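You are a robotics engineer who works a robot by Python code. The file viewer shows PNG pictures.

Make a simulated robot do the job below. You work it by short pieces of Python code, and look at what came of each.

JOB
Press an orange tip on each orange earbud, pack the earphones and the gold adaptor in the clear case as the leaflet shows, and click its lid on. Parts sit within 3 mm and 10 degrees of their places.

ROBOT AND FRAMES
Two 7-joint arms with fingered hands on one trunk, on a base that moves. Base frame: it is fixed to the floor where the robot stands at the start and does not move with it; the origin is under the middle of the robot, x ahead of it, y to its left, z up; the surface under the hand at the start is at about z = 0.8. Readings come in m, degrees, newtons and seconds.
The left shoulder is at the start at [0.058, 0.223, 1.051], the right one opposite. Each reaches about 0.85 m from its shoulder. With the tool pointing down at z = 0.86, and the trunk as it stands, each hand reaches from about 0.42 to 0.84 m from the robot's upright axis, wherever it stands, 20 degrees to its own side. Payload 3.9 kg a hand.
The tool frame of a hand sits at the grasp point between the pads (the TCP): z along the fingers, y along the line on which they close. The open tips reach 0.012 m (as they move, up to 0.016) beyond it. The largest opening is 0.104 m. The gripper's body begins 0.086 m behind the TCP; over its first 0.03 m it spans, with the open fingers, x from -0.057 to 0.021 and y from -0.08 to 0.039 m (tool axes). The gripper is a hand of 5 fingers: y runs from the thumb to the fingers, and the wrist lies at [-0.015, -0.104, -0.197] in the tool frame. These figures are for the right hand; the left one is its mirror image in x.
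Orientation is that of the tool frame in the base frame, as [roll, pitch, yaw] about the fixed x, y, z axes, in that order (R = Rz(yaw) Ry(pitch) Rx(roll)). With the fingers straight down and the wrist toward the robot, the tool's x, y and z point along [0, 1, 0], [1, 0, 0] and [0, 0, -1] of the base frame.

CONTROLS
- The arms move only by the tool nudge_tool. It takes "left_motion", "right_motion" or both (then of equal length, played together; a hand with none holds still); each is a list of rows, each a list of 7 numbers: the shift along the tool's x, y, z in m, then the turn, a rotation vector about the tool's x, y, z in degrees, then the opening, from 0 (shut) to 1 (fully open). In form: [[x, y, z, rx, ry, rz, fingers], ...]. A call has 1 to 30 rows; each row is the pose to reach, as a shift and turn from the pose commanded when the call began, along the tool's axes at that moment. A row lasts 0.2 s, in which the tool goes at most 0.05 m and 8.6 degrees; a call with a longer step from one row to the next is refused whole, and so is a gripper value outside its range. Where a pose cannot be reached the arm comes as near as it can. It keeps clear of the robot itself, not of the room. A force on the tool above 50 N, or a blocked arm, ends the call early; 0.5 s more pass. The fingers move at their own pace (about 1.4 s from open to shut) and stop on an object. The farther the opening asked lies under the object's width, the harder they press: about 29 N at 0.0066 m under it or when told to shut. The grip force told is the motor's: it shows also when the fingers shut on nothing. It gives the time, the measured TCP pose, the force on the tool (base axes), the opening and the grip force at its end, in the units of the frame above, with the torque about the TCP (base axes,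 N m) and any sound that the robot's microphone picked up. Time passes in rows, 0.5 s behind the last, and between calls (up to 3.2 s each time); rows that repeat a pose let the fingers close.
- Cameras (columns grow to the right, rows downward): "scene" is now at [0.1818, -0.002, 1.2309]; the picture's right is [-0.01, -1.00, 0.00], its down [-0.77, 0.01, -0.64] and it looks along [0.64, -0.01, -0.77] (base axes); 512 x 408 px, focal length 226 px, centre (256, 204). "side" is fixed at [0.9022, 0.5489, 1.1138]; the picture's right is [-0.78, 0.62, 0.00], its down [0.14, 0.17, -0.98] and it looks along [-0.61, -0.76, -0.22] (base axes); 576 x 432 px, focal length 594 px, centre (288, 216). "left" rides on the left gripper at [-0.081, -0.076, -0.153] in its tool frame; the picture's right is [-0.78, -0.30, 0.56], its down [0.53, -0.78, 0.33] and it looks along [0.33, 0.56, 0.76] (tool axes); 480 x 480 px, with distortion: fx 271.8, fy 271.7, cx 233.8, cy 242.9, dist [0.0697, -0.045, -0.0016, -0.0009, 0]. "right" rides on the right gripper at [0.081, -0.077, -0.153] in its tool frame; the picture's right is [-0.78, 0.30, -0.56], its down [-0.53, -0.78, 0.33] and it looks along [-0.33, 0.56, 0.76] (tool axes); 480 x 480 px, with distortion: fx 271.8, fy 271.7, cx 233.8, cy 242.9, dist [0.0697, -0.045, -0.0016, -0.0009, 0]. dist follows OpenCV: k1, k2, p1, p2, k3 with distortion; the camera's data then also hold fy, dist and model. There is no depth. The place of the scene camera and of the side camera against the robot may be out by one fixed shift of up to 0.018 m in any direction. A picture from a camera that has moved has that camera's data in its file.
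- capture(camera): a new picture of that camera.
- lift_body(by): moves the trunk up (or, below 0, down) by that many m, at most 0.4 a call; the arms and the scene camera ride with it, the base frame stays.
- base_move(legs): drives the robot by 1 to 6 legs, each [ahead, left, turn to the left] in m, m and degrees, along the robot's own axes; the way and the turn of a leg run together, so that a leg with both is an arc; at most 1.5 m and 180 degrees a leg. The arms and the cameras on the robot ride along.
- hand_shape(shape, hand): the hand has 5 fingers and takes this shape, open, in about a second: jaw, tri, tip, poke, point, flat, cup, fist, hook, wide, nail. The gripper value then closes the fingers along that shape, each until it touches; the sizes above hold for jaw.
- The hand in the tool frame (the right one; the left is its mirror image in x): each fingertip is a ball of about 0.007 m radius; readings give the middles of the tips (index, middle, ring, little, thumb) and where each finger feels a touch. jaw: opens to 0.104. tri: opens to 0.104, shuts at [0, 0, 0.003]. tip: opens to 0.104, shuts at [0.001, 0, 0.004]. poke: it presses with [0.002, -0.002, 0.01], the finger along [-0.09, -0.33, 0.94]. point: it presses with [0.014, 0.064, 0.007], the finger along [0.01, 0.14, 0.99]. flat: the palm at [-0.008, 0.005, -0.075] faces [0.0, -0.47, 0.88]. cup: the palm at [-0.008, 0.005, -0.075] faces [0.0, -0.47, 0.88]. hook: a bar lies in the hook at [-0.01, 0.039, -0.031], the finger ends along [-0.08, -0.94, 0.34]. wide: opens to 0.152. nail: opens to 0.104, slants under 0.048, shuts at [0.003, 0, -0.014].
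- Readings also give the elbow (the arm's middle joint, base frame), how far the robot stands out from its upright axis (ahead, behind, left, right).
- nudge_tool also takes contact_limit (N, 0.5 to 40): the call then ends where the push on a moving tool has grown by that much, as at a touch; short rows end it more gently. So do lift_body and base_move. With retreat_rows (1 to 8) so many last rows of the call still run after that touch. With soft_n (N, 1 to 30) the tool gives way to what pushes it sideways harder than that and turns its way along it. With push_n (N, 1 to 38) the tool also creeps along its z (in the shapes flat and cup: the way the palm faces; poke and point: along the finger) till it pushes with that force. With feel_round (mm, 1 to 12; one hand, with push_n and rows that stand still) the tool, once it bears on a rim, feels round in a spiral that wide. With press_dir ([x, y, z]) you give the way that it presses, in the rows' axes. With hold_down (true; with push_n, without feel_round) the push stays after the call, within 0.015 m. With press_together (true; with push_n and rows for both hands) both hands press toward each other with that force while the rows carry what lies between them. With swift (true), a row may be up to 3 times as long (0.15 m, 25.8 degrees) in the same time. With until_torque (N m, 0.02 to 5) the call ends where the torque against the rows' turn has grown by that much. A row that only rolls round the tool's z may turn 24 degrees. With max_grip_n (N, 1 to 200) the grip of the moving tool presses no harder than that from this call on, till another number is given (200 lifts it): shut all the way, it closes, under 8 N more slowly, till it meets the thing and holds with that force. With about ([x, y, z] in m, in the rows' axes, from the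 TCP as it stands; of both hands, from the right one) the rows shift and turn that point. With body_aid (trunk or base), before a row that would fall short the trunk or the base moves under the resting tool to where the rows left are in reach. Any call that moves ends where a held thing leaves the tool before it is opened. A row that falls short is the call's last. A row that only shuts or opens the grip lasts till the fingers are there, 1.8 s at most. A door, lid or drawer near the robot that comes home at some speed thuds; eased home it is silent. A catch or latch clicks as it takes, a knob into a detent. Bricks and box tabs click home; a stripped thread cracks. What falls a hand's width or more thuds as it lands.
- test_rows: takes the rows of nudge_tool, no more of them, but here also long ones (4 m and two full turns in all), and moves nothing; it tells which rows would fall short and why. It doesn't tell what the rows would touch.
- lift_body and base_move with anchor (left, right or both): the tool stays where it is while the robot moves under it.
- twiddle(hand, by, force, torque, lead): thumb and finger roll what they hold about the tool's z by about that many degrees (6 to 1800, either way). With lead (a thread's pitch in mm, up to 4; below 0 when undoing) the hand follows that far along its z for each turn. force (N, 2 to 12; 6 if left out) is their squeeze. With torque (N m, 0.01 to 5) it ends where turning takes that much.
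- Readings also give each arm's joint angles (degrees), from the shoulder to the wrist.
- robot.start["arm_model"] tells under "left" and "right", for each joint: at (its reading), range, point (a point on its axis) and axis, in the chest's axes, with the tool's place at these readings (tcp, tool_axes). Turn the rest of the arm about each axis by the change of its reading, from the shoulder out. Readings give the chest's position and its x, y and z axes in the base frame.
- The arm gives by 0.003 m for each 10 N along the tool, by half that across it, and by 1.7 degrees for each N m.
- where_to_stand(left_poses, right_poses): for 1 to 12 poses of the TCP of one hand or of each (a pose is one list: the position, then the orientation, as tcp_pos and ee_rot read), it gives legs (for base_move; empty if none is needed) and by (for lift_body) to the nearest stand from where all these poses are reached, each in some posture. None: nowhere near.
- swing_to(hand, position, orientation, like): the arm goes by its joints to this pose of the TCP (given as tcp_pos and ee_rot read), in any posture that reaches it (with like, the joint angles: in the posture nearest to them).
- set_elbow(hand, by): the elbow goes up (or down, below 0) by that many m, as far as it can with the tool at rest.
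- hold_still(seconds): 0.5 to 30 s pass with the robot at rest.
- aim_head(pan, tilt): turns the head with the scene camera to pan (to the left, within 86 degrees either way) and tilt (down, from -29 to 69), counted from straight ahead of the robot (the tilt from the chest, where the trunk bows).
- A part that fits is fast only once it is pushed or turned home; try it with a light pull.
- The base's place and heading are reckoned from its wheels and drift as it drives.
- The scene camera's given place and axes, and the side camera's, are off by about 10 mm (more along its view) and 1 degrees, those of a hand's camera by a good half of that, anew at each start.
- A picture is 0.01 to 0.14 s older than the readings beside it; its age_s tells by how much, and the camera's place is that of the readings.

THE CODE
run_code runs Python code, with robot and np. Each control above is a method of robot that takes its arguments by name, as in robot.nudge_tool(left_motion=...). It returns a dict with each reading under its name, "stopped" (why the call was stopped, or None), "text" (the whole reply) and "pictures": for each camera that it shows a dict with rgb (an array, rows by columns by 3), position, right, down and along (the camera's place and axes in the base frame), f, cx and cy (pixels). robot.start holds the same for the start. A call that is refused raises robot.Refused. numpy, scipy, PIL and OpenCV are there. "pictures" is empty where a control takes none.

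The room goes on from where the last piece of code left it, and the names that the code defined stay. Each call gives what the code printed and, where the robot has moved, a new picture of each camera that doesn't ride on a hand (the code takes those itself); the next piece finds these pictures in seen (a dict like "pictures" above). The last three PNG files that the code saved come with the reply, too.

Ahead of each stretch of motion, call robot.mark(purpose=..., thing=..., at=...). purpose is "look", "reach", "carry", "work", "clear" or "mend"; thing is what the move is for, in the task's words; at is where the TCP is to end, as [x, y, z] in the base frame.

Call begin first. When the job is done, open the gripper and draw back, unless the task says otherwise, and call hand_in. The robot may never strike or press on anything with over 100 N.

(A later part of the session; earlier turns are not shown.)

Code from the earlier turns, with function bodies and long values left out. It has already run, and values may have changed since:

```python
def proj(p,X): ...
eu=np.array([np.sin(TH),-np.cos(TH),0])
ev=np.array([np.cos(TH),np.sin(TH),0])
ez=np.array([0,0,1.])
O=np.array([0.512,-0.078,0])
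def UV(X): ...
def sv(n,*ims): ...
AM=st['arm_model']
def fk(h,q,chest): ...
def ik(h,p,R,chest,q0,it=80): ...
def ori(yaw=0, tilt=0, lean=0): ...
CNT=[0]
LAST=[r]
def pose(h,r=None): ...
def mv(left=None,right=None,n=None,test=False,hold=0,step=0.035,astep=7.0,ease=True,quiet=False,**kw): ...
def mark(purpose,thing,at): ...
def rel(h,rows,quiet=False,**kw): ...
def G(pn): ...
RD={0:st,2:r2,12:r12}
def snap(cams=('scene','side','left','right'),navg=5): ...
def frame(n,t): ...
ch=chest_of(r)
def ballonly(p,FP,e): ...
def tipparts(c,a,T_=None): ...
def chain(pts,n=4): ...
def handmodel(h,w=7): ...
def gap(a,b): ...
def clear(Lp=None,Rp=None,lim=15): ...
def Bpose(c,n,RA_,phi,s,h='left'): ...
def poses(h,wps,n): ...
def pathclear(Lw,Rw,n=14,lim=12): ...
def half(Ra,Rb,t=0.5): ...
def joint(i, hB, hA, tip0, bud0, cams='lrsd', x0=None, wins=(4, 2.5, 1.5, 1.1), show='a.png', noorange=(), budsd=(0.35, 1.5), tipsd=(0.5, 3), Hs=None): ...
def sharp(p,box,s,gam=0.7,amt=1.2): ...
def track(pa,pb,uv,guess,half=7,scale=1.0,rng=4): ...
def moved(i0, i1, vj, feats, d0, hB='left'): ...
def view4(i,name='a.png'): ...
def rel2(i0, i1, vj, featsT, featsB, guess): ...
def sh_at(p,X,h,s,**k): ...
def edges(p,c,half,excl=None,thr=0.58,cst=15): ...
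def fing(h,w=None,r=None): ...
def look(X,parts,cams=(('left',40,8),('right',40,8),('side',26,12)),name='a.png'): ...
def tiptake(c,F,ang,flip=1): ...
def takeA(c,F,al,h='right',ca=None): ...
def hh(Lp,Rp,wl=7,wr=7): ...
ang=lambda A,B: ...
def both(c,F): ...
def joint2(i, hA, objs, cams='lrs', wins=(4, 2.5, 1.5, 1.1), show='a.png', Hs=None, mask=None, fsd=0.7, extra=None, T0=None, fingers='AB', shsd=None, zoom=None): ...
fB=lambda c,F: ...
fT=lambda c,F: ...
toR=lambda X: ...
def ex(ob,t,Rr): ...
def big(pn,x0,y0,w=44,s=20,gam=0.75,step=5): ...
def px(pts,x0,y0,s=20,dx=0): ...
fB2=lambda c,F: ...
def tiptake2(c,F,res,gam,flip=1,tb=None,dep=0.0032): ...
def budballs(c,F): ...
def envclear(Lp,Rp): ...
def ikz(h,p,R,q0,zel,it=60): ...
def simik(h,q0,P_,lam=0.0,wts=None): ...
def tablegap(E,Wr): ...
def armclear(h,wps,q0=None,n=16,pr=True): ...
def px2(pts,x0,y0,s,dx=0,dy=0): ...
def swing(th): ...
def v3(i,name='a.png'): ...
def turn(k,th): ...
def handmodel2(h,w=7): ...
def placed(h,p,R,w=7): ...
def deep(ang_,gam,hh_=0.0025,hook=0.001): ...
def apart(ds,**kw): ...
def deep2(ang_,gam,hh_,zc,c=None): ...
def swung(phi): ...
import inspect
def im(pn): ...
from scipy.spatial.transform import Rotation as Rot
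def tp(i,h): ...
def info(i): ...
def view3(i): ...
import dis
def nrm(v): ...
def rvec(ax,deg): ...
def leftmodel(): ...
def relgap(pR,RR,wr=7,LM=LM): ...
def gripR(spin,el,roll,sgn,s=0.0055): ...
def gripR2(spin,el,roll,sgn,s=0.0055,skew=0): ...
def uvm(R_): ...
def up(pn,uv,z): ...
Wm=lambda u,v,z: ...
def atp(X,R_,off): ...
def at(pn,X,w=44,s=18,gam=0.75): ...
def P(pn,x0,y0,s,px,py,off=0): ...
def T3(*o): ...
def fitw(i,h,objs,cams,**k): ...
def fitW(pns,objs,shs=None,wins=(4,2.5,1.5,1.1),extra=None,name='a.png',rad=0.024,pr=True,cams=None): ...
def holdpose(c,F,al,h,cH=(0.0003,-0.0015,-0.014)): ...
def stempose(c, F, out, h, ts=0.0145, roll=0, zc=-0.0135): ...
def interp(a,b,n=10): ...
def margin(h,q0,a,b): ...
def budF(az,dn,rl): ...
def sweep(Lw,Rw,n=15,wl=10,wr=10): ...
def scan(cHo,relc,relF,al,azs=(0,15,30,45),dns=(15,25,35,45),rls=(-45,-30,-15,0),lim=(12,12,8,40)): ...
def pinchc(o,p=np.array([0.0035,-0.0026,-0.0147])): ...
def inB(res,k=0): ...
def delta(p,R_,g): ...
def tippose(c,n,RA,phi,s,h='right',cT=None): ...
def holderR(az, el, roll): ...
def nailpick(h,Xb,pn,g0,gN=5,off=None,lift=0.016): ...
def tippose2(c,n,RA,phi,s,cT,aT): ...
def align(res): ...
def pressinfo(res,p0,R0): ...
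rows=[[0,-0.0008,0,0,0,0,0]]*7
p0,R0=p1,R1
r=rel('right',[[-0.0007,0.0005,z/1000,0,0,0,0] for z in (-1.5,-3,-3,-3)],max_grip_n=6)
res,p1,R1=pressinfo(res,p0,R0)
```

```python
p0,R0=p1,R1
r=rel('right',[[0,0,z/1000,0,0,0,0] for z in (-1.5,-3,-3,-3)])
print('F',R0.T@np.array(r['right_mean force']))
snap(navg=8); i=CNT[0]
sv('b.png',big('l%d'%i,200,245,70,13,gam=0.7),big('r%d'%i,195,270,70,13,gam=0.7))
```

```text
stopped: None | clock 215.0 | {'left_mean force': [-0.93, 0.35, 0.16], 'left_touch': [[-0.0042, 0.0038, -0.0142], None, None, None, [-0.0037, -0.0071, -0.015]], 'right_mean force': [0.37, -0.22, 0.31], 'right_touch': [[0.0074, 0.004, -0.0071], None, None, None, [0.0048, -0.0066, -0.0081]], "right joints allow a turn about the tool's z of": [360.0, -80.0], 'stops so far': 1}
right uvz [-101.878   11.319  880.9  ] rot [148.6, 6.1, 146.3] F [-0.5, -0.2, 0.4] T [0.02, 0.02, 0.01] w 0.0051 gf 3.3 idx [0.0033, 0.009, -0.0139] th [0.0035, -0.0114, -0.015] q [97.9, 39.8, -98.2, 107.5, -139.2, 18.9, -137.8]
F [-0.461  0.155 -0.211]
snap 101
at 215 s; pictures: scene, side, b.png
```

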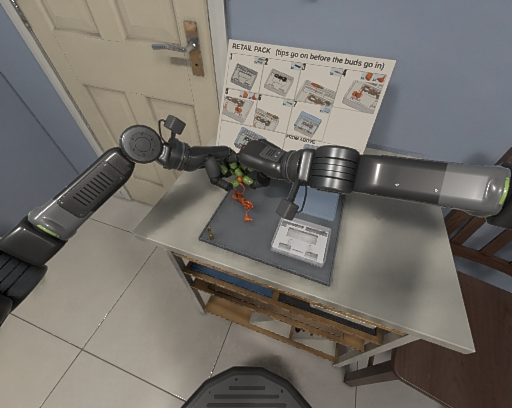

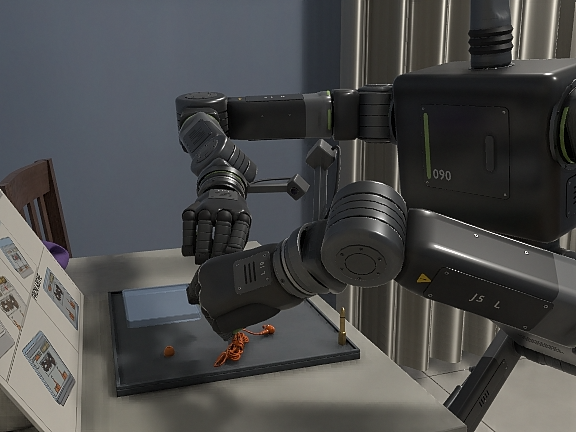

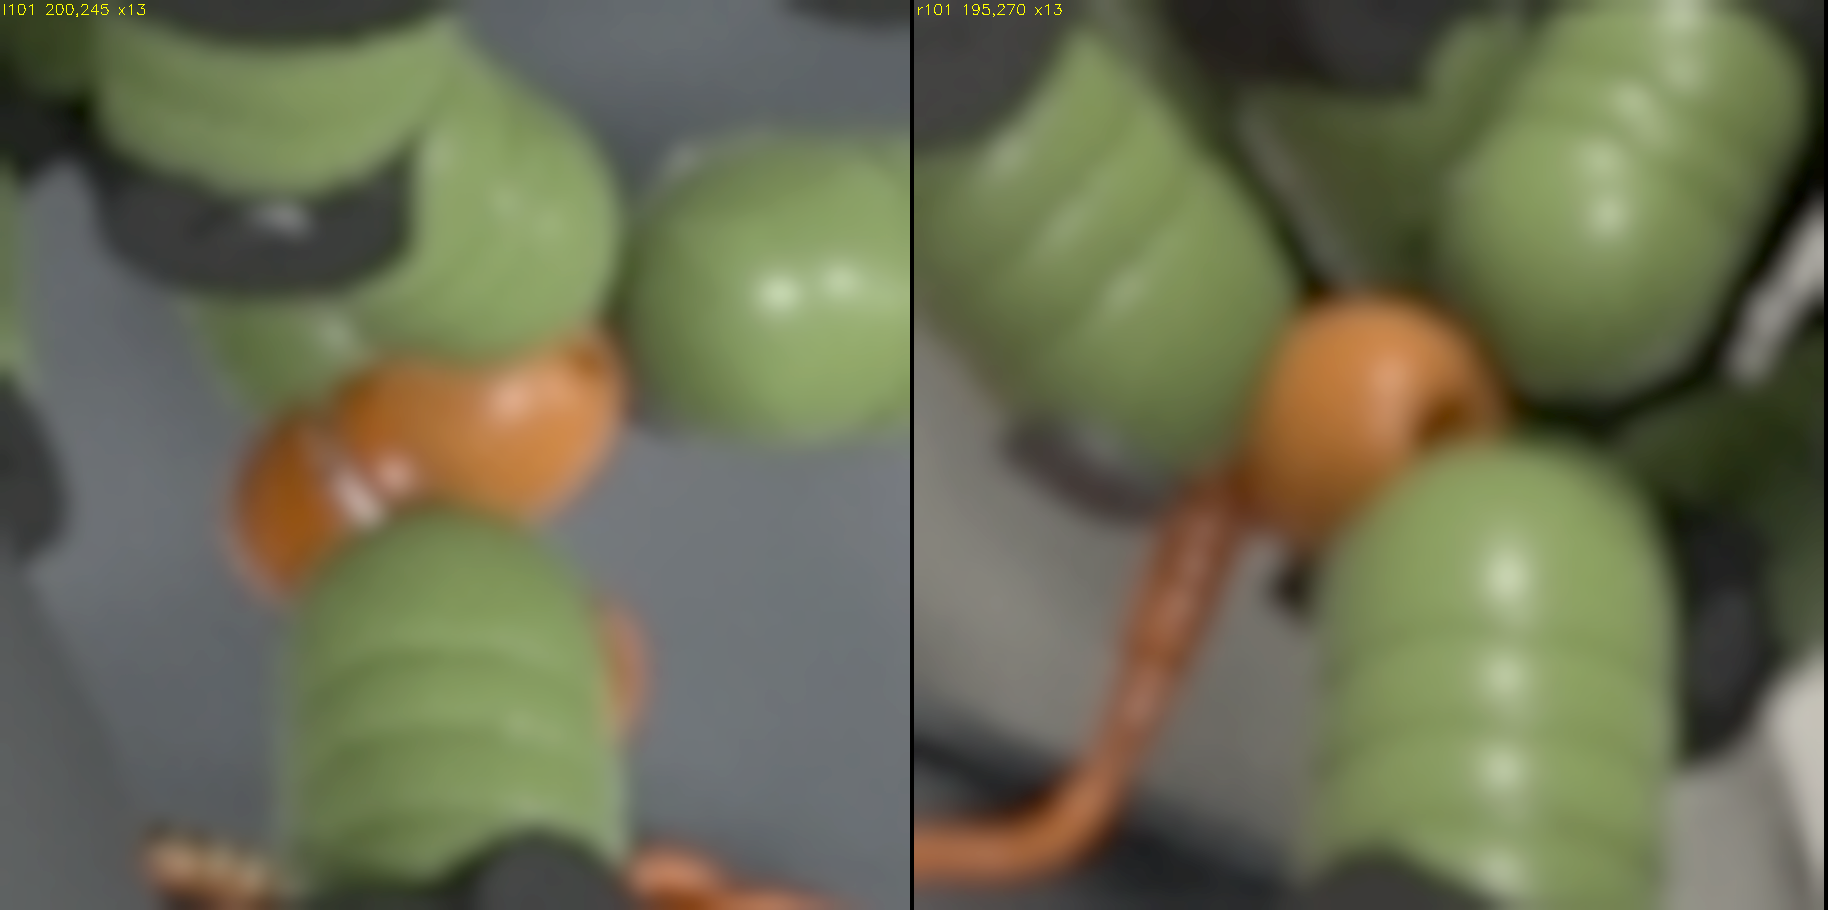

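```python
cInL=np.array([-0.0003,-0.0012,-0.0135]); FInL=frame(nrm([-0.975,-0.17,-0.13]),np.array([-0.15,-0.05,0.98]))
def relF_(az,dn,rho):
    t_=rvec(ez,az)@(np.cos(np.radians(dn))*eu-np.sin(np.radians(dn))*ez); n_=nrm(ez-(ez@t_)*t_)
    n_=rvec(t_,-rho)@n_; return frame(n_,t_)
print(uvm(relF_(90,0,90)), uvm(pose('left')[1]@FInL))
qL=np.array(LAST[0]['left_joint angles'])
for az in (0,20,40,60):
  for dn in (30,45,60):
    for rho in (40,70):
        F_=relF_(az,dn,rho); R_=F_@FInL.T
        M=np.vstack(list(placed('left',-R_@cInL,R_,10).values())); low=(M[:,2]-M[:,3]).min()
        c_=Wm(-112,-45,808-low*1000+4)
        m=margin('left',qL,pose('left'),(c_-R_@cInL,R_))
        print(az,dn,rho,'turn',round(ang(pose('left')[1],R_)),'height',round(-low*1000+4),np.round(m[:3]),np.round(m[3]))
```

```text
[[-1.  0.  0.]
 [ 0.  1.  0.]
 [-0. -0. -1.]] [[ 0.53 -0.25  0.81]
 [ 0.81 -0.16 -0.57]
 [ 0.27  0.96  0.12]]
0 30 40 turn 55 height 40 [36. 36. 96.] [ 71.  35. -57. 101.  76. -79.  93.]
0 30 70 turn 85 height 42 [ 19.  19. 100.] [ 78.  27. -61.  87.  86. -96. 113.]
0 45 40 turn 57 height 27 [27. 27. 98.] [ 74.  30. -61. 103.  64. -88.  98.]
0 45 70 turn 86 height 32 [ 11.  11. 102.] [  81.   23.  -64.   89.   75. -104.  118.]
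0 60 40 turn 62 height 19 [ 17.  17. 100.] [ 78.  25. -67. 104.  54. -98. 100.]
0 60 70 turn 90 height 23 [  2.   2. 103.] [  82.   17.  -68.   90.   64. -113.  121.]
20 30 40 turn 70 height 40 [33. 33. 96.] [ 67.  35. -55. 110.  62. -82. 119.]
20 30 70 turn 98 height 42 [21. 21. 99.] [ 74.  29. -57.  97.  79. -94. 136.]
20 45 40 turn 72 height 27 [20. 20. 98.] [ 72.  28. -60. 108.  55. -95. 120.]
20 45 70 turn 101 height 32 [  9.   9. 101.] [  78.   23.  -60.   94.   71. -106.  140.]
20 60 40 turn 78 height 19 [  7.   7. 101.] [  76.   21.  -66.  103.   50. -108.  120.]
20 60 70 turn 105 height 23 [ -3.  -3. 103.] [  80.   15.  -64.   89.   64. -118.  141.]
40 30 40 turn 86 height 40 [22. 22. 96.] [ 62.  30. -52. 116.  47. -93. 142.]
40 30 70 turn 113 height 42 [12. 12. 97.] [ 69.  29. -53. 105.  69. -96. 160.]
40 45 40 turn 90 height 27 [ 9.  9. 99.] [  69.   24.  -58.  110.   47. -106.  140.]
40 45 70 turn 117 height 32 [  5.   5. 100.] [  74.   21.  -56.   97.   66. -110.  161.]
40 60 40 turn 95 height 19 [ -2.  -2. 101.] [  74.   16.  -63.  101.   47. -117.  138.]
40 60 70 turn 122 height 23 [ -7.  -7. 101.] [  77.   12.  -59.   88.   62. -122.  160.]
60 30 40 turn 104 height 40 [ 8.  8. 96.] [  58.   21.  -50.  118.   32. -107.  158.]
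60 30 70 turn 128 height 42 [-9. -9. 96.] [  64.   23.  -47.  110.   57. -103.  181.]
60 45 40 turn 108 height 27 [-2. -2. 88.] [  66.   16.  -55.  108.   38. -117.  157.]
60 45 70 turn 133 height 32 [-8. -8. 92.] [  69.   17.  -51.   99.   59. -116.  180.]
60 60 40 turn 113 height 19 [-11. -11.  84.] [  72.   11.  -60.   97.   43. -126.  154.]
60 60 70 turn 139 height 23 [-12. -12.  86.] [  73.    9.  -53.   86.   59. -127.  178.]
at 215 s; pictures: none, as the robot has not moved
```

```python
pR,RR_=pose('right'); pL,RL_=pose('left')
F_=relF_(12,42,62); RLr=F_@FInL.T
M=np.vstack(list(placed('left',-RLr@cInL,RLr,16).values())); low=(M[:,2]-M[:,3]); k=low.argmin(); print(low.min(),UV(M[k,:3]+O))
cRel=Wm(-112,-48,808-low.min()*1000+6); pLr=cRel-RLr@cInL; print(UV(cRel))
RRh=ori(80); pRh=Wm(-25,-30,885)
Rw=[(pR,RR_,0.14),(pR-0.02*RR_[:,2],RR_,0.14),(pR-0.04*RR_[:,2]+0.02*eu,half(RR_,RRh,0.3),0.13),(Wm(-35,-15,905),half(RR_,RRh,0.7),0.13),(pRh,RRh,0.13),(pRh,RRh,0.13)]
Lw=[(pL,RL_,0),(pL,RL_,0),(pL,RL_,0),(pL-0.025*ev+0.002*ez,half(RL_,RLr,0.35),0),(pLr+0.012*ez,half(RL_,RLr,0.85),0),(pLr,RLr,0)]
armclear('right',Rw,n=18); armclear('left',Lw,n=18); sweep(Lw,Rw,n=24,wl=7,wr=13)
sv('a.png',at('s101',Wm(-80,-15,815),64,14),at('d101',Wm(-80,-15,815),100,9))
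```

```text
-0.029485794661689713 [-0.046  0.01  -0.02 ]
[-0.112 -0.048  0.843]
right forearm-table min 149 (row 17) end 149 | margin min -5 end -3 | elbow z end 1.132 [ 117.    9. -150.   54. -156.  -98. -132.]
left forearm-table min 94 (row 0) end 129 | margin min 14 end 14 | elbow z end 0.945 [  77.   26.  -61.   97.   71. -100.  126.]
hands [17, 26, 29, 32, 36, 41, 45, 49, 52, 52, 52, 52, 53, 54, 56, 57, 58, 58, 56, 54, 51, 49, 48, 47] Lthumb-Rinail
env [42, 41, 40, 39, 39, 38, 38, 37, 37, 35, np.float64(31.89228129105165), np.float64(18.002067936012363), np.float64(4.670444779556194), np.float64(-7.931219979166904), np.float64(-19.65612508558287), np.float64(-30.38702623005904), np.float64(-39.88743646620499), np.float64(-48.187825586210515), np.float64(-55.358224166797), np.float64(-61.42088478531468), np.float64(-66.4289165925496), np.float64(-70.46163710869833), np.float64(-73.6185968857582), np.float64(-75.66905238357383)]
at 215 s; pictures: a.png
```

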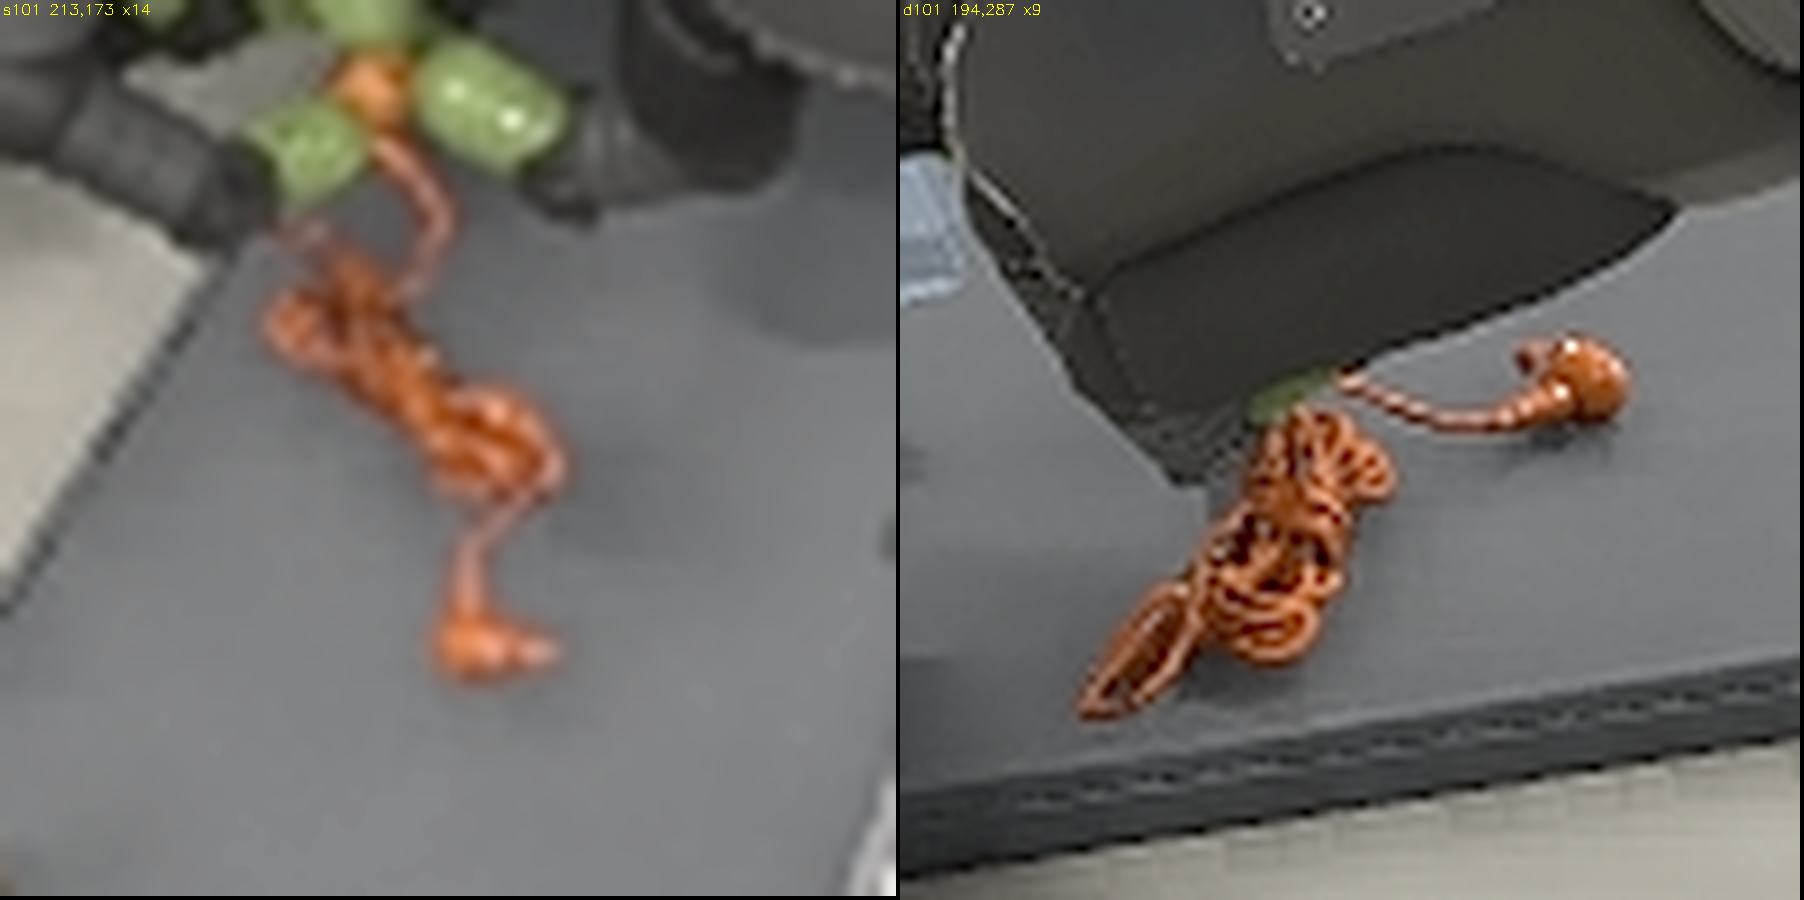

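```python
PM=placed('left',pLr,RLr,16)
for k,v in PM.items():
    U=UV(v[:,:3])*1000; print(k,'u',U[:,0].min().round(),U[:,0].max().round(),'v',U[:,1].min().round(),(U[:,1]+v[:,3]*1000).max().round(),'zmin',(U[:,2]-v[:,3]*1000).min().round())
print(clear((pLr,RLr),None))
print(uvm(RLr))
print(LAST[0]['right_joint angles'], [ (j['range']) for j in robot.start['arm_model']['right']['joints']] if 'joints' in robot.start['arm_model']['right'] else robot.start['arm_model']['right'].keys())
s=simik('right',LAST[0]['right_joint angles'],poses('right',Rw,18))
for x in s: print(x[0].round(),round(x[3]))
```

```text
index u -181.0 -123.0 v -43.0 -29.0 zmin 814.0
thumb u -126.0 -90.0 v -56.0 -36.0 zmin 848.0
curl u -186.0 -130.0 v -91.0 -44.0 zmin 819.0
palm u -187.0 -148.0 v -103.0 -24.0 zmin 862.0
cam u -159.0 -147.0 v -32.0 39.0 zmin 992.0
inail u -122.0 -115.0 v -47.0 -37.0 zmin 825.0
tnail u -100.0 -93.0 v -53.0 -43.0 zmin 847.0
[('Lindex-tray', 8), ('Lcurl-tray', 11)]
[[-0.09 -0.99 -0.14]
 [-0.72  0.17 -0.67]
 [ 0.69  0.04 -0.72]]
[97.9, 39.8, -98.2, 107.5, -139.2, 18.9, -137.8] dict_keys(['at', 'range', 'point', 'axis', 'slides', 'tcp', 'tool_axes'])
[ 101.   41.  -99.  109. -137.   18. -138.] 27
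[ 106.   42. -105.  109. -131.   14. -142.] 30
[ 115.   40. -117.  107. -121.    3. -147.] 25
[ 127.   34. -134.  104. -116.  -12. -147.] 13
[ 132.   30. -143.  101. -120.  -23. -140.] 4
[ 134.   27. -147.   98. -125.  -32. -135.] 0
[ 134.   25. -150.   95. -129.  -40. -132.] -3
[ 134.   24. -151.   91. -133.  -47. -131.] -4
[ 132.   22. -152.   87. -137.  -54. -129.] -5
[ 131.   21. -152.   83. -140.  -61. -129.] -5
[ 129.   19. -153.   79. -143.  -67. -128.] -6
[ 127.   18. -152.   75. -145.  -73. -129.] -5
[ 125.   16. -152.   71. -148.  -78. -129.] -5
[ 123.   14. -152.   67. -150.  -83. -130.] -5
[ 121.   13. -151.   63. -152.  -88. -130.] -4
[ 119.   11. -151.   59. -153.  -92. -131.] -4
[ 118.   10. -151.   56. -155.  -96. -132.] -4
[ 117.    9. -150.   54. -156.  -98. -132.] -3
at 215 s; pictures: none, as the robot has not moved
```

```python
print(uvm(RRh),uvm(RR_),UV(pRh),ang(RR_,RRh))
print(uvm(ori(66)),uvm(ori(0)),uvm(ori(90)))
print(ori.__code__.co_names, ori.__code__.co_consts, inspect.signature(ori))
for P_ in poses('right',Rw,6): print(UV(P_[0]),uvm(P_[1])[2])
```

```text
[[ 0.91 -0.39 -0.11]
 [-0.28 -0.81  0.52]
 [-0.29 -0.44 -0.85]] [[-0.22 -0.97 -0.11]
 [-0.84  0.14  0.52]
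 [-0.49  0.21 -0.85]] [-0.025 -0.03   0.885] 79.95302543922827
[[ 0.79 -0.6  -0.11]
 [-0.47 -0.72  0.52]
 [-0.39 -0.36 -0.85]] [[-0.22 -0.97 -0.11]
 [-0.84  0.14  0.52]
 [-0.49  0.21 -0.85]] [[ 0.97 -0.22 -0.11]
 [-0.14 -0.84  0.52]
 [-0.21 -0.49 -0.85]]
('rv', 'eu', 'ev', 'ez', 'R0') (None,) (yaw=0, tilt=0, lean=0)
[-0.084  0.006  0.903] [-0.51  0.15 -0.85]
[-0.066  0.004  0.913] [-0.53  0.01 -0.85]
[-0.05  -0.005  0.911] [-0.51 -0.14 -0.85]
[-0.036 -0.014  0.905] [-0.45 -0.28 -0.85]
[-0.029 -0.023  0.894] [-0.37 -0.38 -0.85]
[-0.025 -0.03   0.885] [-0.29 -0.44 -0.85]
at 215 s; pictures: none, as the robot has not moved
```

```python
R0=np.c_[-eu,ev,-ez]
import types,builtins
def gl(c):
    out=set()
    for ins in dis.get_instructions(c):
        if ins.opname=='LOAD_GLOBAL': out.add(ins.argval)
    for k in c.co_consts:
        if hasattr(k,'co_code'): out|=gl(k)
    return out
seen_=set(); todo=['ori','mv','rel','wrel','rep','snap','G','TC','toolpose','joint2','placed','hh','envclear','clear','armclear','simik','poses','path','proj','ray','tri','onz','edges','sdist','overlay','budparts','tipparts','UV','W','half','ang','tablegap','fitW','at','big']
vals={}
while todo:
    f=todo.pop()
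    if f in seen_ or f not in globals(): continue
    seen_.add(f); v=globals()[f]
    if isinstance(v,types.FunctionType) and v.__code__.co_filename.startswith('code'): todo+=list(gl(v.__code__))
    elif not isinstance(v,(types.ModuleType,type)) and not callable(v): vals[f]=v
for k,v in vals.items(): print(k,str(v)[:110].replace('\n',' ') if k not in ('PIC','RD','LAST','st') else type(v))
print(sorted((f,globals()[f].__code__.co_filename) for f in seen_ if isinstance(globals()[f],types.FunctionType) and globals()[f].__code__.co_filename.startswith('code') and int(globals()[f].__code__.co_filename[4:])>150))
```

```text
PIC <class 'dict'>
OFF {'scene': array([ 0.018,  0.004, -0.014,  0.012, -0.   , -0.016]), 'side': array([ 0.001, -0.005,  0.009, -0.0
DEL {'l0': array([-0.,  0.,  0.,  0.,  0.,  0.]), 'r0': array([ 0.   ,  0.   ,  0.001,  0.001, -0.001, -0.   ]), '
O [ 0.512 -0.078  0.   ]
eu [-0.353 -0.935  0.   ]
ev [ 0.935 -0.353  0.   ]
ez [0. 0. 1.]
TP {'r0': 5.526300764374864, 'r1': 5.992236995079807, 'r2': 5.6217112697432245, 'r3': 4.702994559936451, 'r4': 2.
ANG [0.    0.224 0.449 0.673 0.898 1.122 1.346 1.571 1.795 2.02  2.244 2.468 2.693 2.917 3.142 3.366 3.59  3.815 4
BS {'r0': 3.5, 'r1': 4.3, 'R': 5.25, 'rear': 4.8, 'sr': 4.4, 'sh': 8.9, 'rsh': 3.0, 'rn': 2.2, 'ln': 14.2, 'rs': 
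GRIP {'left': 0, 'right': 0}
LAST <class 'list'>
AM {'left': {'at': [91.84, 29.91, -42.36, 104.03, 54.71, -115.3, 49.56], 'range': [[-66.0, 170.0], [-23.0, 147.0]
ch (array([0.021, 0.001, 1.057]), array([[ 0.986,  0.   ,  0.169],        [-0.   ,  1.   ,  0.002],        [-0.16
ADP [[0.438 0.076 0.81  0.005]  [0.438 0.076 0.813 0.005]  [0.438 0.076 0.816 0.005]  [0.438 0.076 0.819 0.005]  [
NOM {'left': (array([-0.081, -0.076, -0.153]), array([[-0.776,  0.536,  0.333],        [-0.298, -0.776,  0.556],  
robot <__main__.Robot object at 0x7f78e71b4980>
CNT [101]
RD <class 'dict'>
st <class 'dict'>
R0 [[ 0.353  0.935 -0.   ]  [ 0.935 -0.353 -0.   ]  [-0.     0.    -1.   ]]
[('at', 'code174'), ('fitW', 'code178'), ('uvm', 'code169')]
at 215 s; pictures: none, as the robot has not moved
```

```python
Xb=T3(P('s101',213,173,14,468,650),P('d101',194,287,9,1590,382,900))
Xe=T3(P('s101',213,173,14,468,562),P('d101',194,287,9,1490,420,900))
Xn=T3(P('s101',213,173,14,560,652),P('d101',194,287,9,1525,355,900))
for k in 'lr': print(k,proj(G(k+'101'),Xb))
F2=frame(nrm(Xn-Xb),Xe-Xb)
o=fitW(['s101','d101'],[(fB2,Xb,F2,2,10)],shs=[0.7,0.7],rad=0.022)
cB2,FB2=o[0]
RRh=ori(80); pRh=Wm(-25,-20,880)
Rw=[(pR,RR_,0.14),(pR-0.02*RR_[:,2],RR_,0.14),(pR-0.04*RR_[:,2]+0.02*eu,half(RR_,RRh,0.3),0.13),(Wm(-35,-10,900),half(RR_,RRh,0.7),0.13),(pRh,RRh,0.13),(pRh,RRh,0.13)]
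armclear('right',Rw,n=18); sweep(Lw,Rw,n=24,wl=7,wr=13)
```

```text
[-63.6 -51.  814.4] [[0.0, -0.0], [0.0, 0.0]]
[-70.8 -34.4 814.6] [[-0.1, 0.1], [-0.4, -0.2]]
[-49.5 -45.5 813.4] [[-0.1, 0.1], [-0.2, -0.1]]
l [[288.31  366.315]]
r [[ 68.076 399.473]]
  fit [-64.7 -50.  814.3] [[0.96, 0.26, -0.11], [-0.27, 0.96, -0.06]]
  shifts [ 0.2  0.4  0.  -0.1]
right forearm-table min 150 (row 0) end 227 | margin min -2 end -2 | elbow z end 1.174 [ 127.   34. -122.  106.  -74.   33. -175.]
hands [12, 16, 22, 26, 30, 34, 39, 44, 48, 52, 53, 52, 52, 51, 51, 50, 49, 47, 46, 43, 40, 38, 35, 34] Lindex-Rinail
env [42, 41, 40, 39, 39, 38, 38, 37, 37, 35, 33, 32, 30, 27, 25, 24, 22, 21, 20, 18, 16, 13, 10, 8]
at 215 s; pictures: a.png
```

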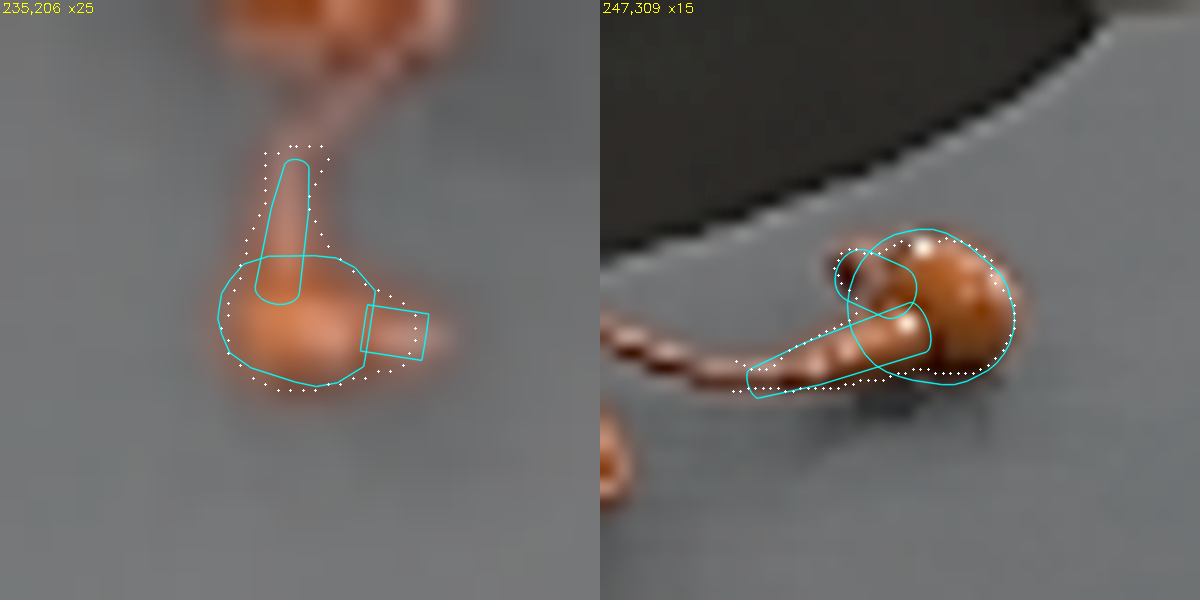

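```python
for k in range(12,27):
    try:
        r_=RD[k]; Rk=Rot.from_euler('xyz',r_['left_ee_rot'],degrees=True).as_matrix()
        print(k,(UV(np.array(r_['left_tcp_pos']))*1000).round(),uvm(Rk)[1],r_['left_joint angles'],r_['left_elbow'])
    except Exception as e: pass
print(AM['right']['range'])
pS0,RS0=stempose(cB2,FB2,0,'right'); print(UV(pS0),uvm(RS0))
RS0=ori(105); pS0=cB2+0.014*FB2[:,1]; pS0[2]=0.8155; pS0=pS0-RS0@np.array([0.003,-0.0012,-0.0143])
Rw2=Rw[:3]+[(Wm(-35,-10,900),half(RR_,RS0,0.6),0.13),(pS0+0.04*ez,RS0,0.13),(pS0,RS0,0.13)]
mv(None,Rw2,n=20,test=True)
s=simik('right',LAST[0]['right_joint angles'],poses('right',Rw2,20))
for x in s[::2]: print(x[0].round(),round(x[3]))
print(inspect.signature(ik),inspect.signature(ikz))
```

```text
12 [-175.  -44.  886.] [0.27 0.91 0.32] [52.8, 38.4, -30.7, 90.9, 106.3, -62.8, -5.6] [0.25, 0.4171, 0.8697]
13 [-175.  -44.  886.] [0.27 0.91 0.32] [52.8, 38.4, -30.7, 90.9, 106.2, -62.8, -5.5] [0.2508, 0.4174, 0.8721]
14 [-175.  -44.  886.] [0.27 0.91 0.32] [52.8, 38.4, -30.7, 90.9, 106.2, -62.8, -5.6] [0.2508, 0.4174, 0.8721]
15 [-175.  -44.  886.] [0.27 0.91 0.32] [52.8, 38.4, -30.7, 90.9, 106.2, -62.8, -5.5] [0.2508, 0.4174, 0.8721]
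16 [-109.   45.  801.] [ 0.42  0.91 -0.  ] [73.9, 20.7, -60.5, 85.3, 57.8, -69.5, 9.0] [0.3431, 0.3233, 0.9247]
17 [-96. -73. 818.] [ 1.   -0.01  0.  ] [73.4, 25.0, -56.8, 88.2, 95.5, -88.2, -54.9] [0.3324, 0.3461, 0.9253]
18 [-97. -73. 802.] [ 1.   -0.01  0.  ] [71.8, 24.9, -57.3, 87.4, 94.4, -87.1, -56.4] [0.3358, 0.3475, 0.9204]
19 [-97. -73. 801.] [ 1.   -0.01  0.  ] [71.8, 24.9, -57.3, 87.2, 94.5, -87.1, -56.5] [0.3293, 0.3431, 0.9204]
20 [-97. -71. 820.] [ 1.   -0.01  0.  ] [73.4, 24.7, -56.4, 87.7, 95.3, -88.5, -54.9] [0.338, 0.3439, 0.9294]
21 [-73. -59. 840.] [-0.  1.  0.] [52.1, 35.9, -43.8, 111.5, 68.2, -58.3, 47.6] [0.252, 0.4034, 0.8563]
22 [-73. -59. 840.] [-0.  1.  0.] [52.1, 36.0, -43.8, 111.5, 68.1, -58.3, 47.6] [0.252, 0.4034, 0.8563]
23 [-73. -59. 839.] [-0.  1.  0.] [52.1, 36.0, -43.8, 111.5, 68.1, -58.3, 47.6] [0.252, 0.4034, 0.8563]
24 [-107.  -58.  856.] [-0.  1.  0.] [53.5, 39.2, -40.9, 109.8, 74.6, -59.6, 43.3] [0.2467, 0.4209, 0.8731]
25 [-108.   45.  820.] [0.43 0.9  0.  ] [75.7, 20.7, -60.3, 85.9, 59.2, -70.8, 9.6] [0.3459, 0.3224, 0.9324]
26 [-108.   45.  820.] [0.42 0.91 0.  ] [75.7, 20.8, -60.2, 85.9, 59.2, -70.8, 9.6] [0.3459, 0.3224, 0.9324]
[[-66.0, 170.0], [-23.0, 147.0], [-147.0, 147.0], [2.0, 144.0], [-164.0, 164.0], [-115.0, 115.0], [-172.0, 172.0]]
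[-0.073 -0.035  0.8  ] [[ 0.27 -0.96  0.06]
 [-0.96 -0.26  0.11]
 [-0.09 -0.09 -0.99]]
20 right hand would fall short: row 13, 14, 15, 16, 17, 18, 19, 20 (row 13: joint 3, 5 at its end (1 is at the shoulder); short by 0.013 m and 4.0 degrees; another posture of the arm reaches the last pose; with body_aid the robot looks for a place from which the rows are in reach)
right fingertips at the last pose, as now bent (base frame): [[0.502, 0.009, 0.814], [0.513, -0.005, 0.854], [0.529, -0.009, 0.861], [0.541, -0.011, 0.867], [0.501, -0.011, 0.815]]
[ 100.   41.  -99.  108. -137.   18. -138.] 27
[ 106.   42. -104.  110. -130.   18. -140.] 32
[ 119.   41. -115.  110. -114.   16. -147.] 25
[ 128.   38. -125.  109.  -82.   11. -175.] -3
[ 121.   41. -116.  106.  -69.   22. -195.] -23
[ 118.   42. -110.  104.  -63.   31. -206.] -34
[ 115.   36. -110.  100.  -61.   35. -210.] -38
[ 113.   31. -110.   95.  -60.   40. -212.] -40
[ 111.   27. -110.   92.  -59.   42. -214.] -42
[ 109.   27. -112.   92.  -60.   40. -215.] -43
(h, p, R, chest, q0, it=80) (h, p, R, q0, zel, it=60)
at 215 s; pictures: scene, side
```

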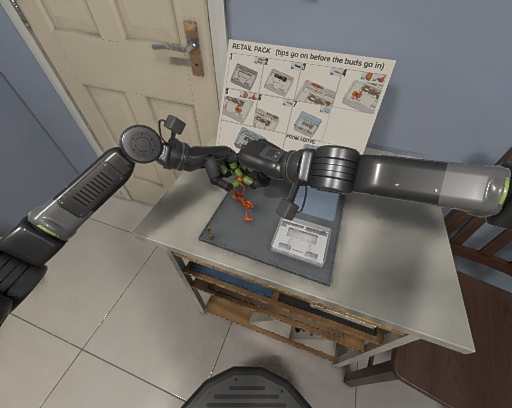

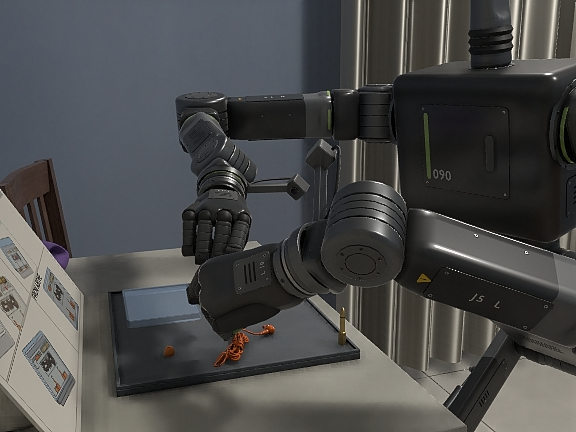

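```python
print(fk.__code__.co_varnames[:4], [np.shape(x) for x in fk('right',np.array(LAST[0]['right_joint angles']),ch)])
RG={h:np.array(AM[h]['range']) for h in ('left','right')}
def bestik(h,p,R_,br,zels=(0.88,0.92,0.96,1.0,1.04,1.08,1.12)):
    out=[]
    for z in zels:
        q0=np.array([90,30,-80,100,-120,60,-120.]) if br>0 else np.array([80,28,-65,100,70,-70,20.])
        q=ikz(h,p,R_,q0,z); q=q[0] if isinstance(q,tuple) else q
        s=simik(h,q,[(p,R_)]*2)[-1]
        if np.sign(s[0][5])==br and np.abs(s[0]-q).max()<3: out.append((round(s[3]),z,round(tablegap(s[1],s[2])),s[0].round().tolist()))
    out=[x for x in out if x[2]>40]
    return max(out) if out else None
tg={'stem105':(pS0,ori(105)),'stem90':(pS0,ori(90)),'stem80':(pS0,ori(80)),'stem90t15':(pS0,ori(90,-15)),'tip2':(Wm(-79,74,801),ori(70)),'hank tray':(Wm(-80,-10,803),ori(-10)),'hank case':(Wm(68,-52,808),ori(0)),'rbud case':(Wm(90,-77,808),ori(90)),'rbud case t':(Wm(90,-77,815),ori(90,25)),'plug':(Wm(40,-29,808),ori(0)),'adap':(Wm(100,-29,808),ori(0)),'lid':(Wm(67,67,808),ori(0)),'lid90':(Wm(67,67,808),ori(90)),'lidon':(Wm(68,-61,835),ori(0))}
for k,(p,R_) in tg.items():
    print(k,'| +',bestik('right',p,R_,1),'| -',bestik('right',p,R_,-1))
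```

```text
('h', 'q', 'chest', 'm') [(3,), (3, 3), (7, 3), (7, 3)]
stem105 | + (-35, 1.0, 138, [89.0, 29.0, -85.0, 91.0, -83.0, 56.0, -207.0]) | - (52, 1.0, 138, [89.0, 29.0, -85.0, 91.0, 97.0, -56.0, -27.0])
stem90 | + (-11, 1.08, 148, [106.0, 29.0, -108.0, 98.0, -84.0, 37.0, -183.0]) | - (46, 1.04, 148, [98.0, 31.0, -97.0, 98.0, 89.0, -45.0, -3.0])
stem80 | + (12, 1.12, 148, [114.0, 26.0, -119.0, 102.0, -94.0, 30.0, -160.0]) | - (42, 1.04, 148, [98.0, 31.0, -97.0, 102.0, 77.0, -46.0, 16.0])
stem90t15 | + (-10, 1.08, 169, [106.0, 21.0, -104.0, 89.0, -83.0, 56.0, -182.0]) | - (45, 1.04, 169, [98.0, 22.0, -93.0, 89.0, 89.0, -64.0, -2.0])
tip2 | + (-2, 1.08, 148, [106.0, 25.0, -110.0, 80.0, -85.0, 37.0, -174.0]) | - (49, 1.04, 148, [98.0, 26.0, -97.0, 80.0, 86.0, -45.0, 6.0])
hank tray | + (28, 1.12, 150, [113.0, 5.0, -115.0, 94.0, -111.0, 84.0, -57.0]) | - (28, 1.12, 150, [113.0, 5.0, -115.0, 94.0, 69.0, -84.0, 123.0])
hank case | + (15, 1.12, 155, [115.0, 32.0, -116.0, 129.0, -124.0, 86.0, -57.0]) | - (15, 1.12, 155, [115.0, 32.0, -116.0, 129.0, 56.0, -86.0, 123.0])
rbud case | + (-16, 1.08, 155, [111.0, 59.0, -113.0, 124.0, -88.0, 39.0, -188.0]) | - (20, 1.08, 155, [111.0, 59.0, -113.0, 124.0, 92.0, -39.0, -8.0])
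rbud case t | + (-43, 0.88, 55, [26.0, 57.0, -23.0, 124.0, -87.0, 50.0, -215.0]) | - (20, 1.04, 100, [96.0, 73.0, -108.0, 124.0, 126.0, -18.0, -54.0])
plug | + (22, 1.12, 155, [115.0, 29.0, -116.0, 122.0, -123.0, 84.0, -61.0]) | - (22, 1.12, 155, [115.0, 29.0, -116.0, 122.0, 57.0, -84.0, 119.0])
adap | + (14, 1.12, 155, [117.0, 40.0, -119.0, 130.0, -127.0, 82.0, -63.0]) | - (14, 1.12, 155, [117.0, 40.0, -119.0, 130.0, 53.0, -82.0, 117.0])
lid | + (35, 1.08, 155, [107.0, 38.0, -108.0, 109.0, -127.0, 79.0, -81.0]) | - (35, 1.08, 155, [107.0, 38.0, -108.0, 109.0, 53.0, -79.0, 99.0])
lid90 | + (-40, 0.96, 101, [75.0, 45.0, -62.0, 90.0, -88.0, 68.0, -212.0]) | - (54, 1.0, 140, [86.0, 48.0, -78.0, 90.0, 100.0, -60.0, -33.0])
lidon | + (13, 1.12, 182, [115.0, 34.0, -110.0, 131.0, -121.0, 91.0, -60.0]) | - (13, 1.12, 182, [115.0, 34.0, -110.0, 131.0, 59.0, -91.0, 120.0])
at 215 s; pictures: none, as the robot has not moved
```

```python
Rw=[(pR,RR_,0.14),(pR-0.02*RR_[:,2],RR_,0.14),(pR-0.04*RR_[:,2]+0.025*eu,RR_,0.13),(Wm(-20,-5,925),RR_,0.13),(Wm(25,-10,930),RR_,0.13),(Wm(40,-10,930),RR_,0.13)]
s=simik('right',LAST[0]['right_joint angles'],poses('right',Rw,18)); print([ (x[0].round().tolist(),round(x[3])) for x in s[::4]],s[-1][0].round())
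qa=s[-1][0]
for end in ((30,-35,890),(0,-35,880)):
    pe=Wm(*end); b=bestik('right',pe,ori(105),-1); print(end,b); qb=np.array(b[3])
    for f in np.linspace(0,1,11):
        p,R_,_,_=fk('right',qa+(qb-qa)*f,ch)
        Mr=np.vstack(list(placed('right',p,R_,13).values()))
        print('  ',round(f,1),(UV(p)*1000).round(),'zmin',round(1000*(Mr[:,2]-Mr[:,3]).min()),'vmax',round(1000*(UV(Mr[:,:3])[:,1]+Mr[:,3]).max()),hh((pLr,RLr),(p,R_),10,13)[0])
sweep(Lw,Rw,n=24,wl=7,wr=13)
```

```text
[([99.0, 40.0, -99.0, 108.0, -138.0, 18.0, -138.0], 26), ([104.0, 44.0, -101.0, 112.0, -134.0, 18.0, -139.0], 30), ([110.0, 51.0, -106.0, 117.0, -129.0, 16.0, -143.0], 27), ([117.0, 58.0, -113.0, 122.0, -122.0, 12.0, -149.0], 22), ([129.0, 62.0, -126.0, 124.0, -112.0, 7.0, -158.0], 14)] [ 132.   62. -130.  124. -109.    5. -160.]
(30, -35, 890) (39, 1.12, 237, [117.0, 45.0, -107.0, 105.0, 122.0, -51.0, -36.0])
   0.0 [ 40. -10. 930.] zmin 917 vmax 39 (np.float64(127.6), 'Lthumb-Rindex')
   0.1 [ 12. -26. 966.] zmin 952 vmax 50 (np.float64(114.7), 'Lcam-Rindex')
   0.2 [ -10.  -16. 1013.] zmin 988 vmax 66 (np.float64(105.9), 'Lcam-Rindex')
   0.3 [ -19.   18. 1054.] zmin 994 vmax 82 (np.float64(111.6), 'Lcam-Rindex')
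   0.4 [ -14.   68. 1073.] zmin 984 vmax 116 (np.float64(131.6), 'Lcam-Rcurl')
   0.5 [   1.  118. 1062.] zmin 976 vmax 139 (np.float64(133.7), 'Lcam-Rcurl')
   0.6 [  21.  149. 1024.] zmin 959 vmax 149 (np.float64(135.8), 'Lcam-Rcurl')
   0.7 [ 38. 149. 968.] zmin 924 vmax 153 (np.float64(137.2), 'Lcam-Rcurl')
   0.8 [ 46. 112. 915.] zmin 896 vmax 122 (np.float64(129.1), 'Lcam-Rcurl')
   0.9 [ 42.  44. 883.] zmin 881 vmax 60 (np.float64(98.0), 'Lthumb-Rindex')
   1.0 [ 30. -40. 887.] zmin 893 vmax 64 (np.float64(71.2), 'Lthumb-Rindex')
(0, -35, 880) (42, 1.08, 218, [106.0, 41.0, -94.0, 102.0, 112.0, -56.0, -30.0])
   0.0 [ 40. -10. 930.] zmin 917 vmax 39 (np.float64(127.6), 'Lthumb-Rindex')
   0.1 [  7. -26. 969.] zmin 954 vmax 49 (np.float64(110.4), 'Lcam-Rindex')
   0.2 [ -18.  -18. 1019.] zmin 993 vmax 65 (np.float64(98.4), 'Lcam-Rindex')
   0.3 [ -31.   16. 1064.] zmin 1001 vmax 81 (np.float64(102.9), 'Lcam-Rindex')
   0.4 [ -29.   67. 1086.] zmin 993 vmax 115 (np.float64(116.3), 'Lcam-Rcurl')
   0.5 [ -17.  118. 1077.] zmin 986 vmax 141 (np.float64(114.1), 'Lcam-Rcurl')
   0.6 [  -1.  152. 1037.] zmin 967 vmax 153 (np.float64(114.5), 'Lcam-Rcurl')
   0.7 [ 11. 154. 978.] zmin 932 vmax 157 (np.float64(111.7), 'Lcam-Rcurl')
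   0.8 [ 14. 118. 918.] zmin 899 vmax 127 (np.float64(100.4), 'Lcam-Rpalm')
   0.9 [  9.  49. 880.] zmin 879 vmax 64 (np.float64(75.1), 'Lthumb-Rindex')
   1.0 [ -2. -39. 879.] zmin 886 vmax 63 (np.float64(39.2), 'Lthumb-Rindex')
hands [11, 15, 20, 24, 30, 35, 40, 46, 52, 59, 65, 70, 75, 80, 85, 91, 96, 101, 107, 111, 116, 120, 124, 127] Lindex-Rinail
env [42, 41, 40, 39, 39, 38, 38, 37, 37, 35, 33, 32, 30, 27, 25, 24, 22, 21, 20, 18, 16, 13, 10, 8]
at 215 s; pictures: none, as the robot has not moved
```

```python
Rw=[(pR,RR_,0.14),(pR-0.02*RR_[:,2],RR_,0.14),(pR-0.04*RR_[:,2]+0.02*eu,RR_,0.13),(Wm(-35,-2,922),RR_,0.13),(Wm(-5,-5,925),RR_,0.13),(Wm(5,-6,925),RR_,0.13)]
mark('carry','orange earbud',pLr)
r=mv(Lw,Rw,n=21)
snap(); i=CNT[0]
sv('a.png',big('l%d'%i,190,235,90,10,gam=0.7),at('r%d'%i,cRel,130,7))
sv('b.png',at('s%d'%i,Wm(-90,-30,820),70,13),at('d%d'%i,Wm(-90,-30,820),110,8))
```

```text
stopped: None | clock 220.1 | {'left_touch': [[-0.0039, 0.0051, -0.0145], None, None, None, [-0.004, -0.0056, -0.0147]], "left joints allow a turn about the tool's z of": [260.0, -70.0], "right joints allow a turn about the tool's z of": [350.0, 0.0], 'heard': 'pop, thud', 'stops so far': 1}
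left uvz [-102.433  -47.472  833.4  ] rot [-137.1, 8.1, 153.8] F [-0.1, -0.2, -0.4] T [0.0, 0.01, 0.03] w 0.0054 gf 9.3 idx [-0.0038, 0.0093, -0.0129] th [-0.0033, -0.0113, -0.0165] q [76.9, 26.4, -60.2, 97.9, 71.3, -100.7, 126.0]
right uvz [  5.852  -4.737 922.9  ] rot [148.5, 6.2, 146.1] F [-0.3, -0.1, -0.3] T [-0.02, -0.02, 0.02] w 0.0146 gf 0.1 idx [0.0018, 0.0153, -0.0123] th [0.0012, -0.0151, -0.0144] q [115.9, 58.6, -112.0, 121.9, -121.6, 12.5, -150.0]
snap 102
at 220 s; pictures: scene, side, a.png, b.png
```

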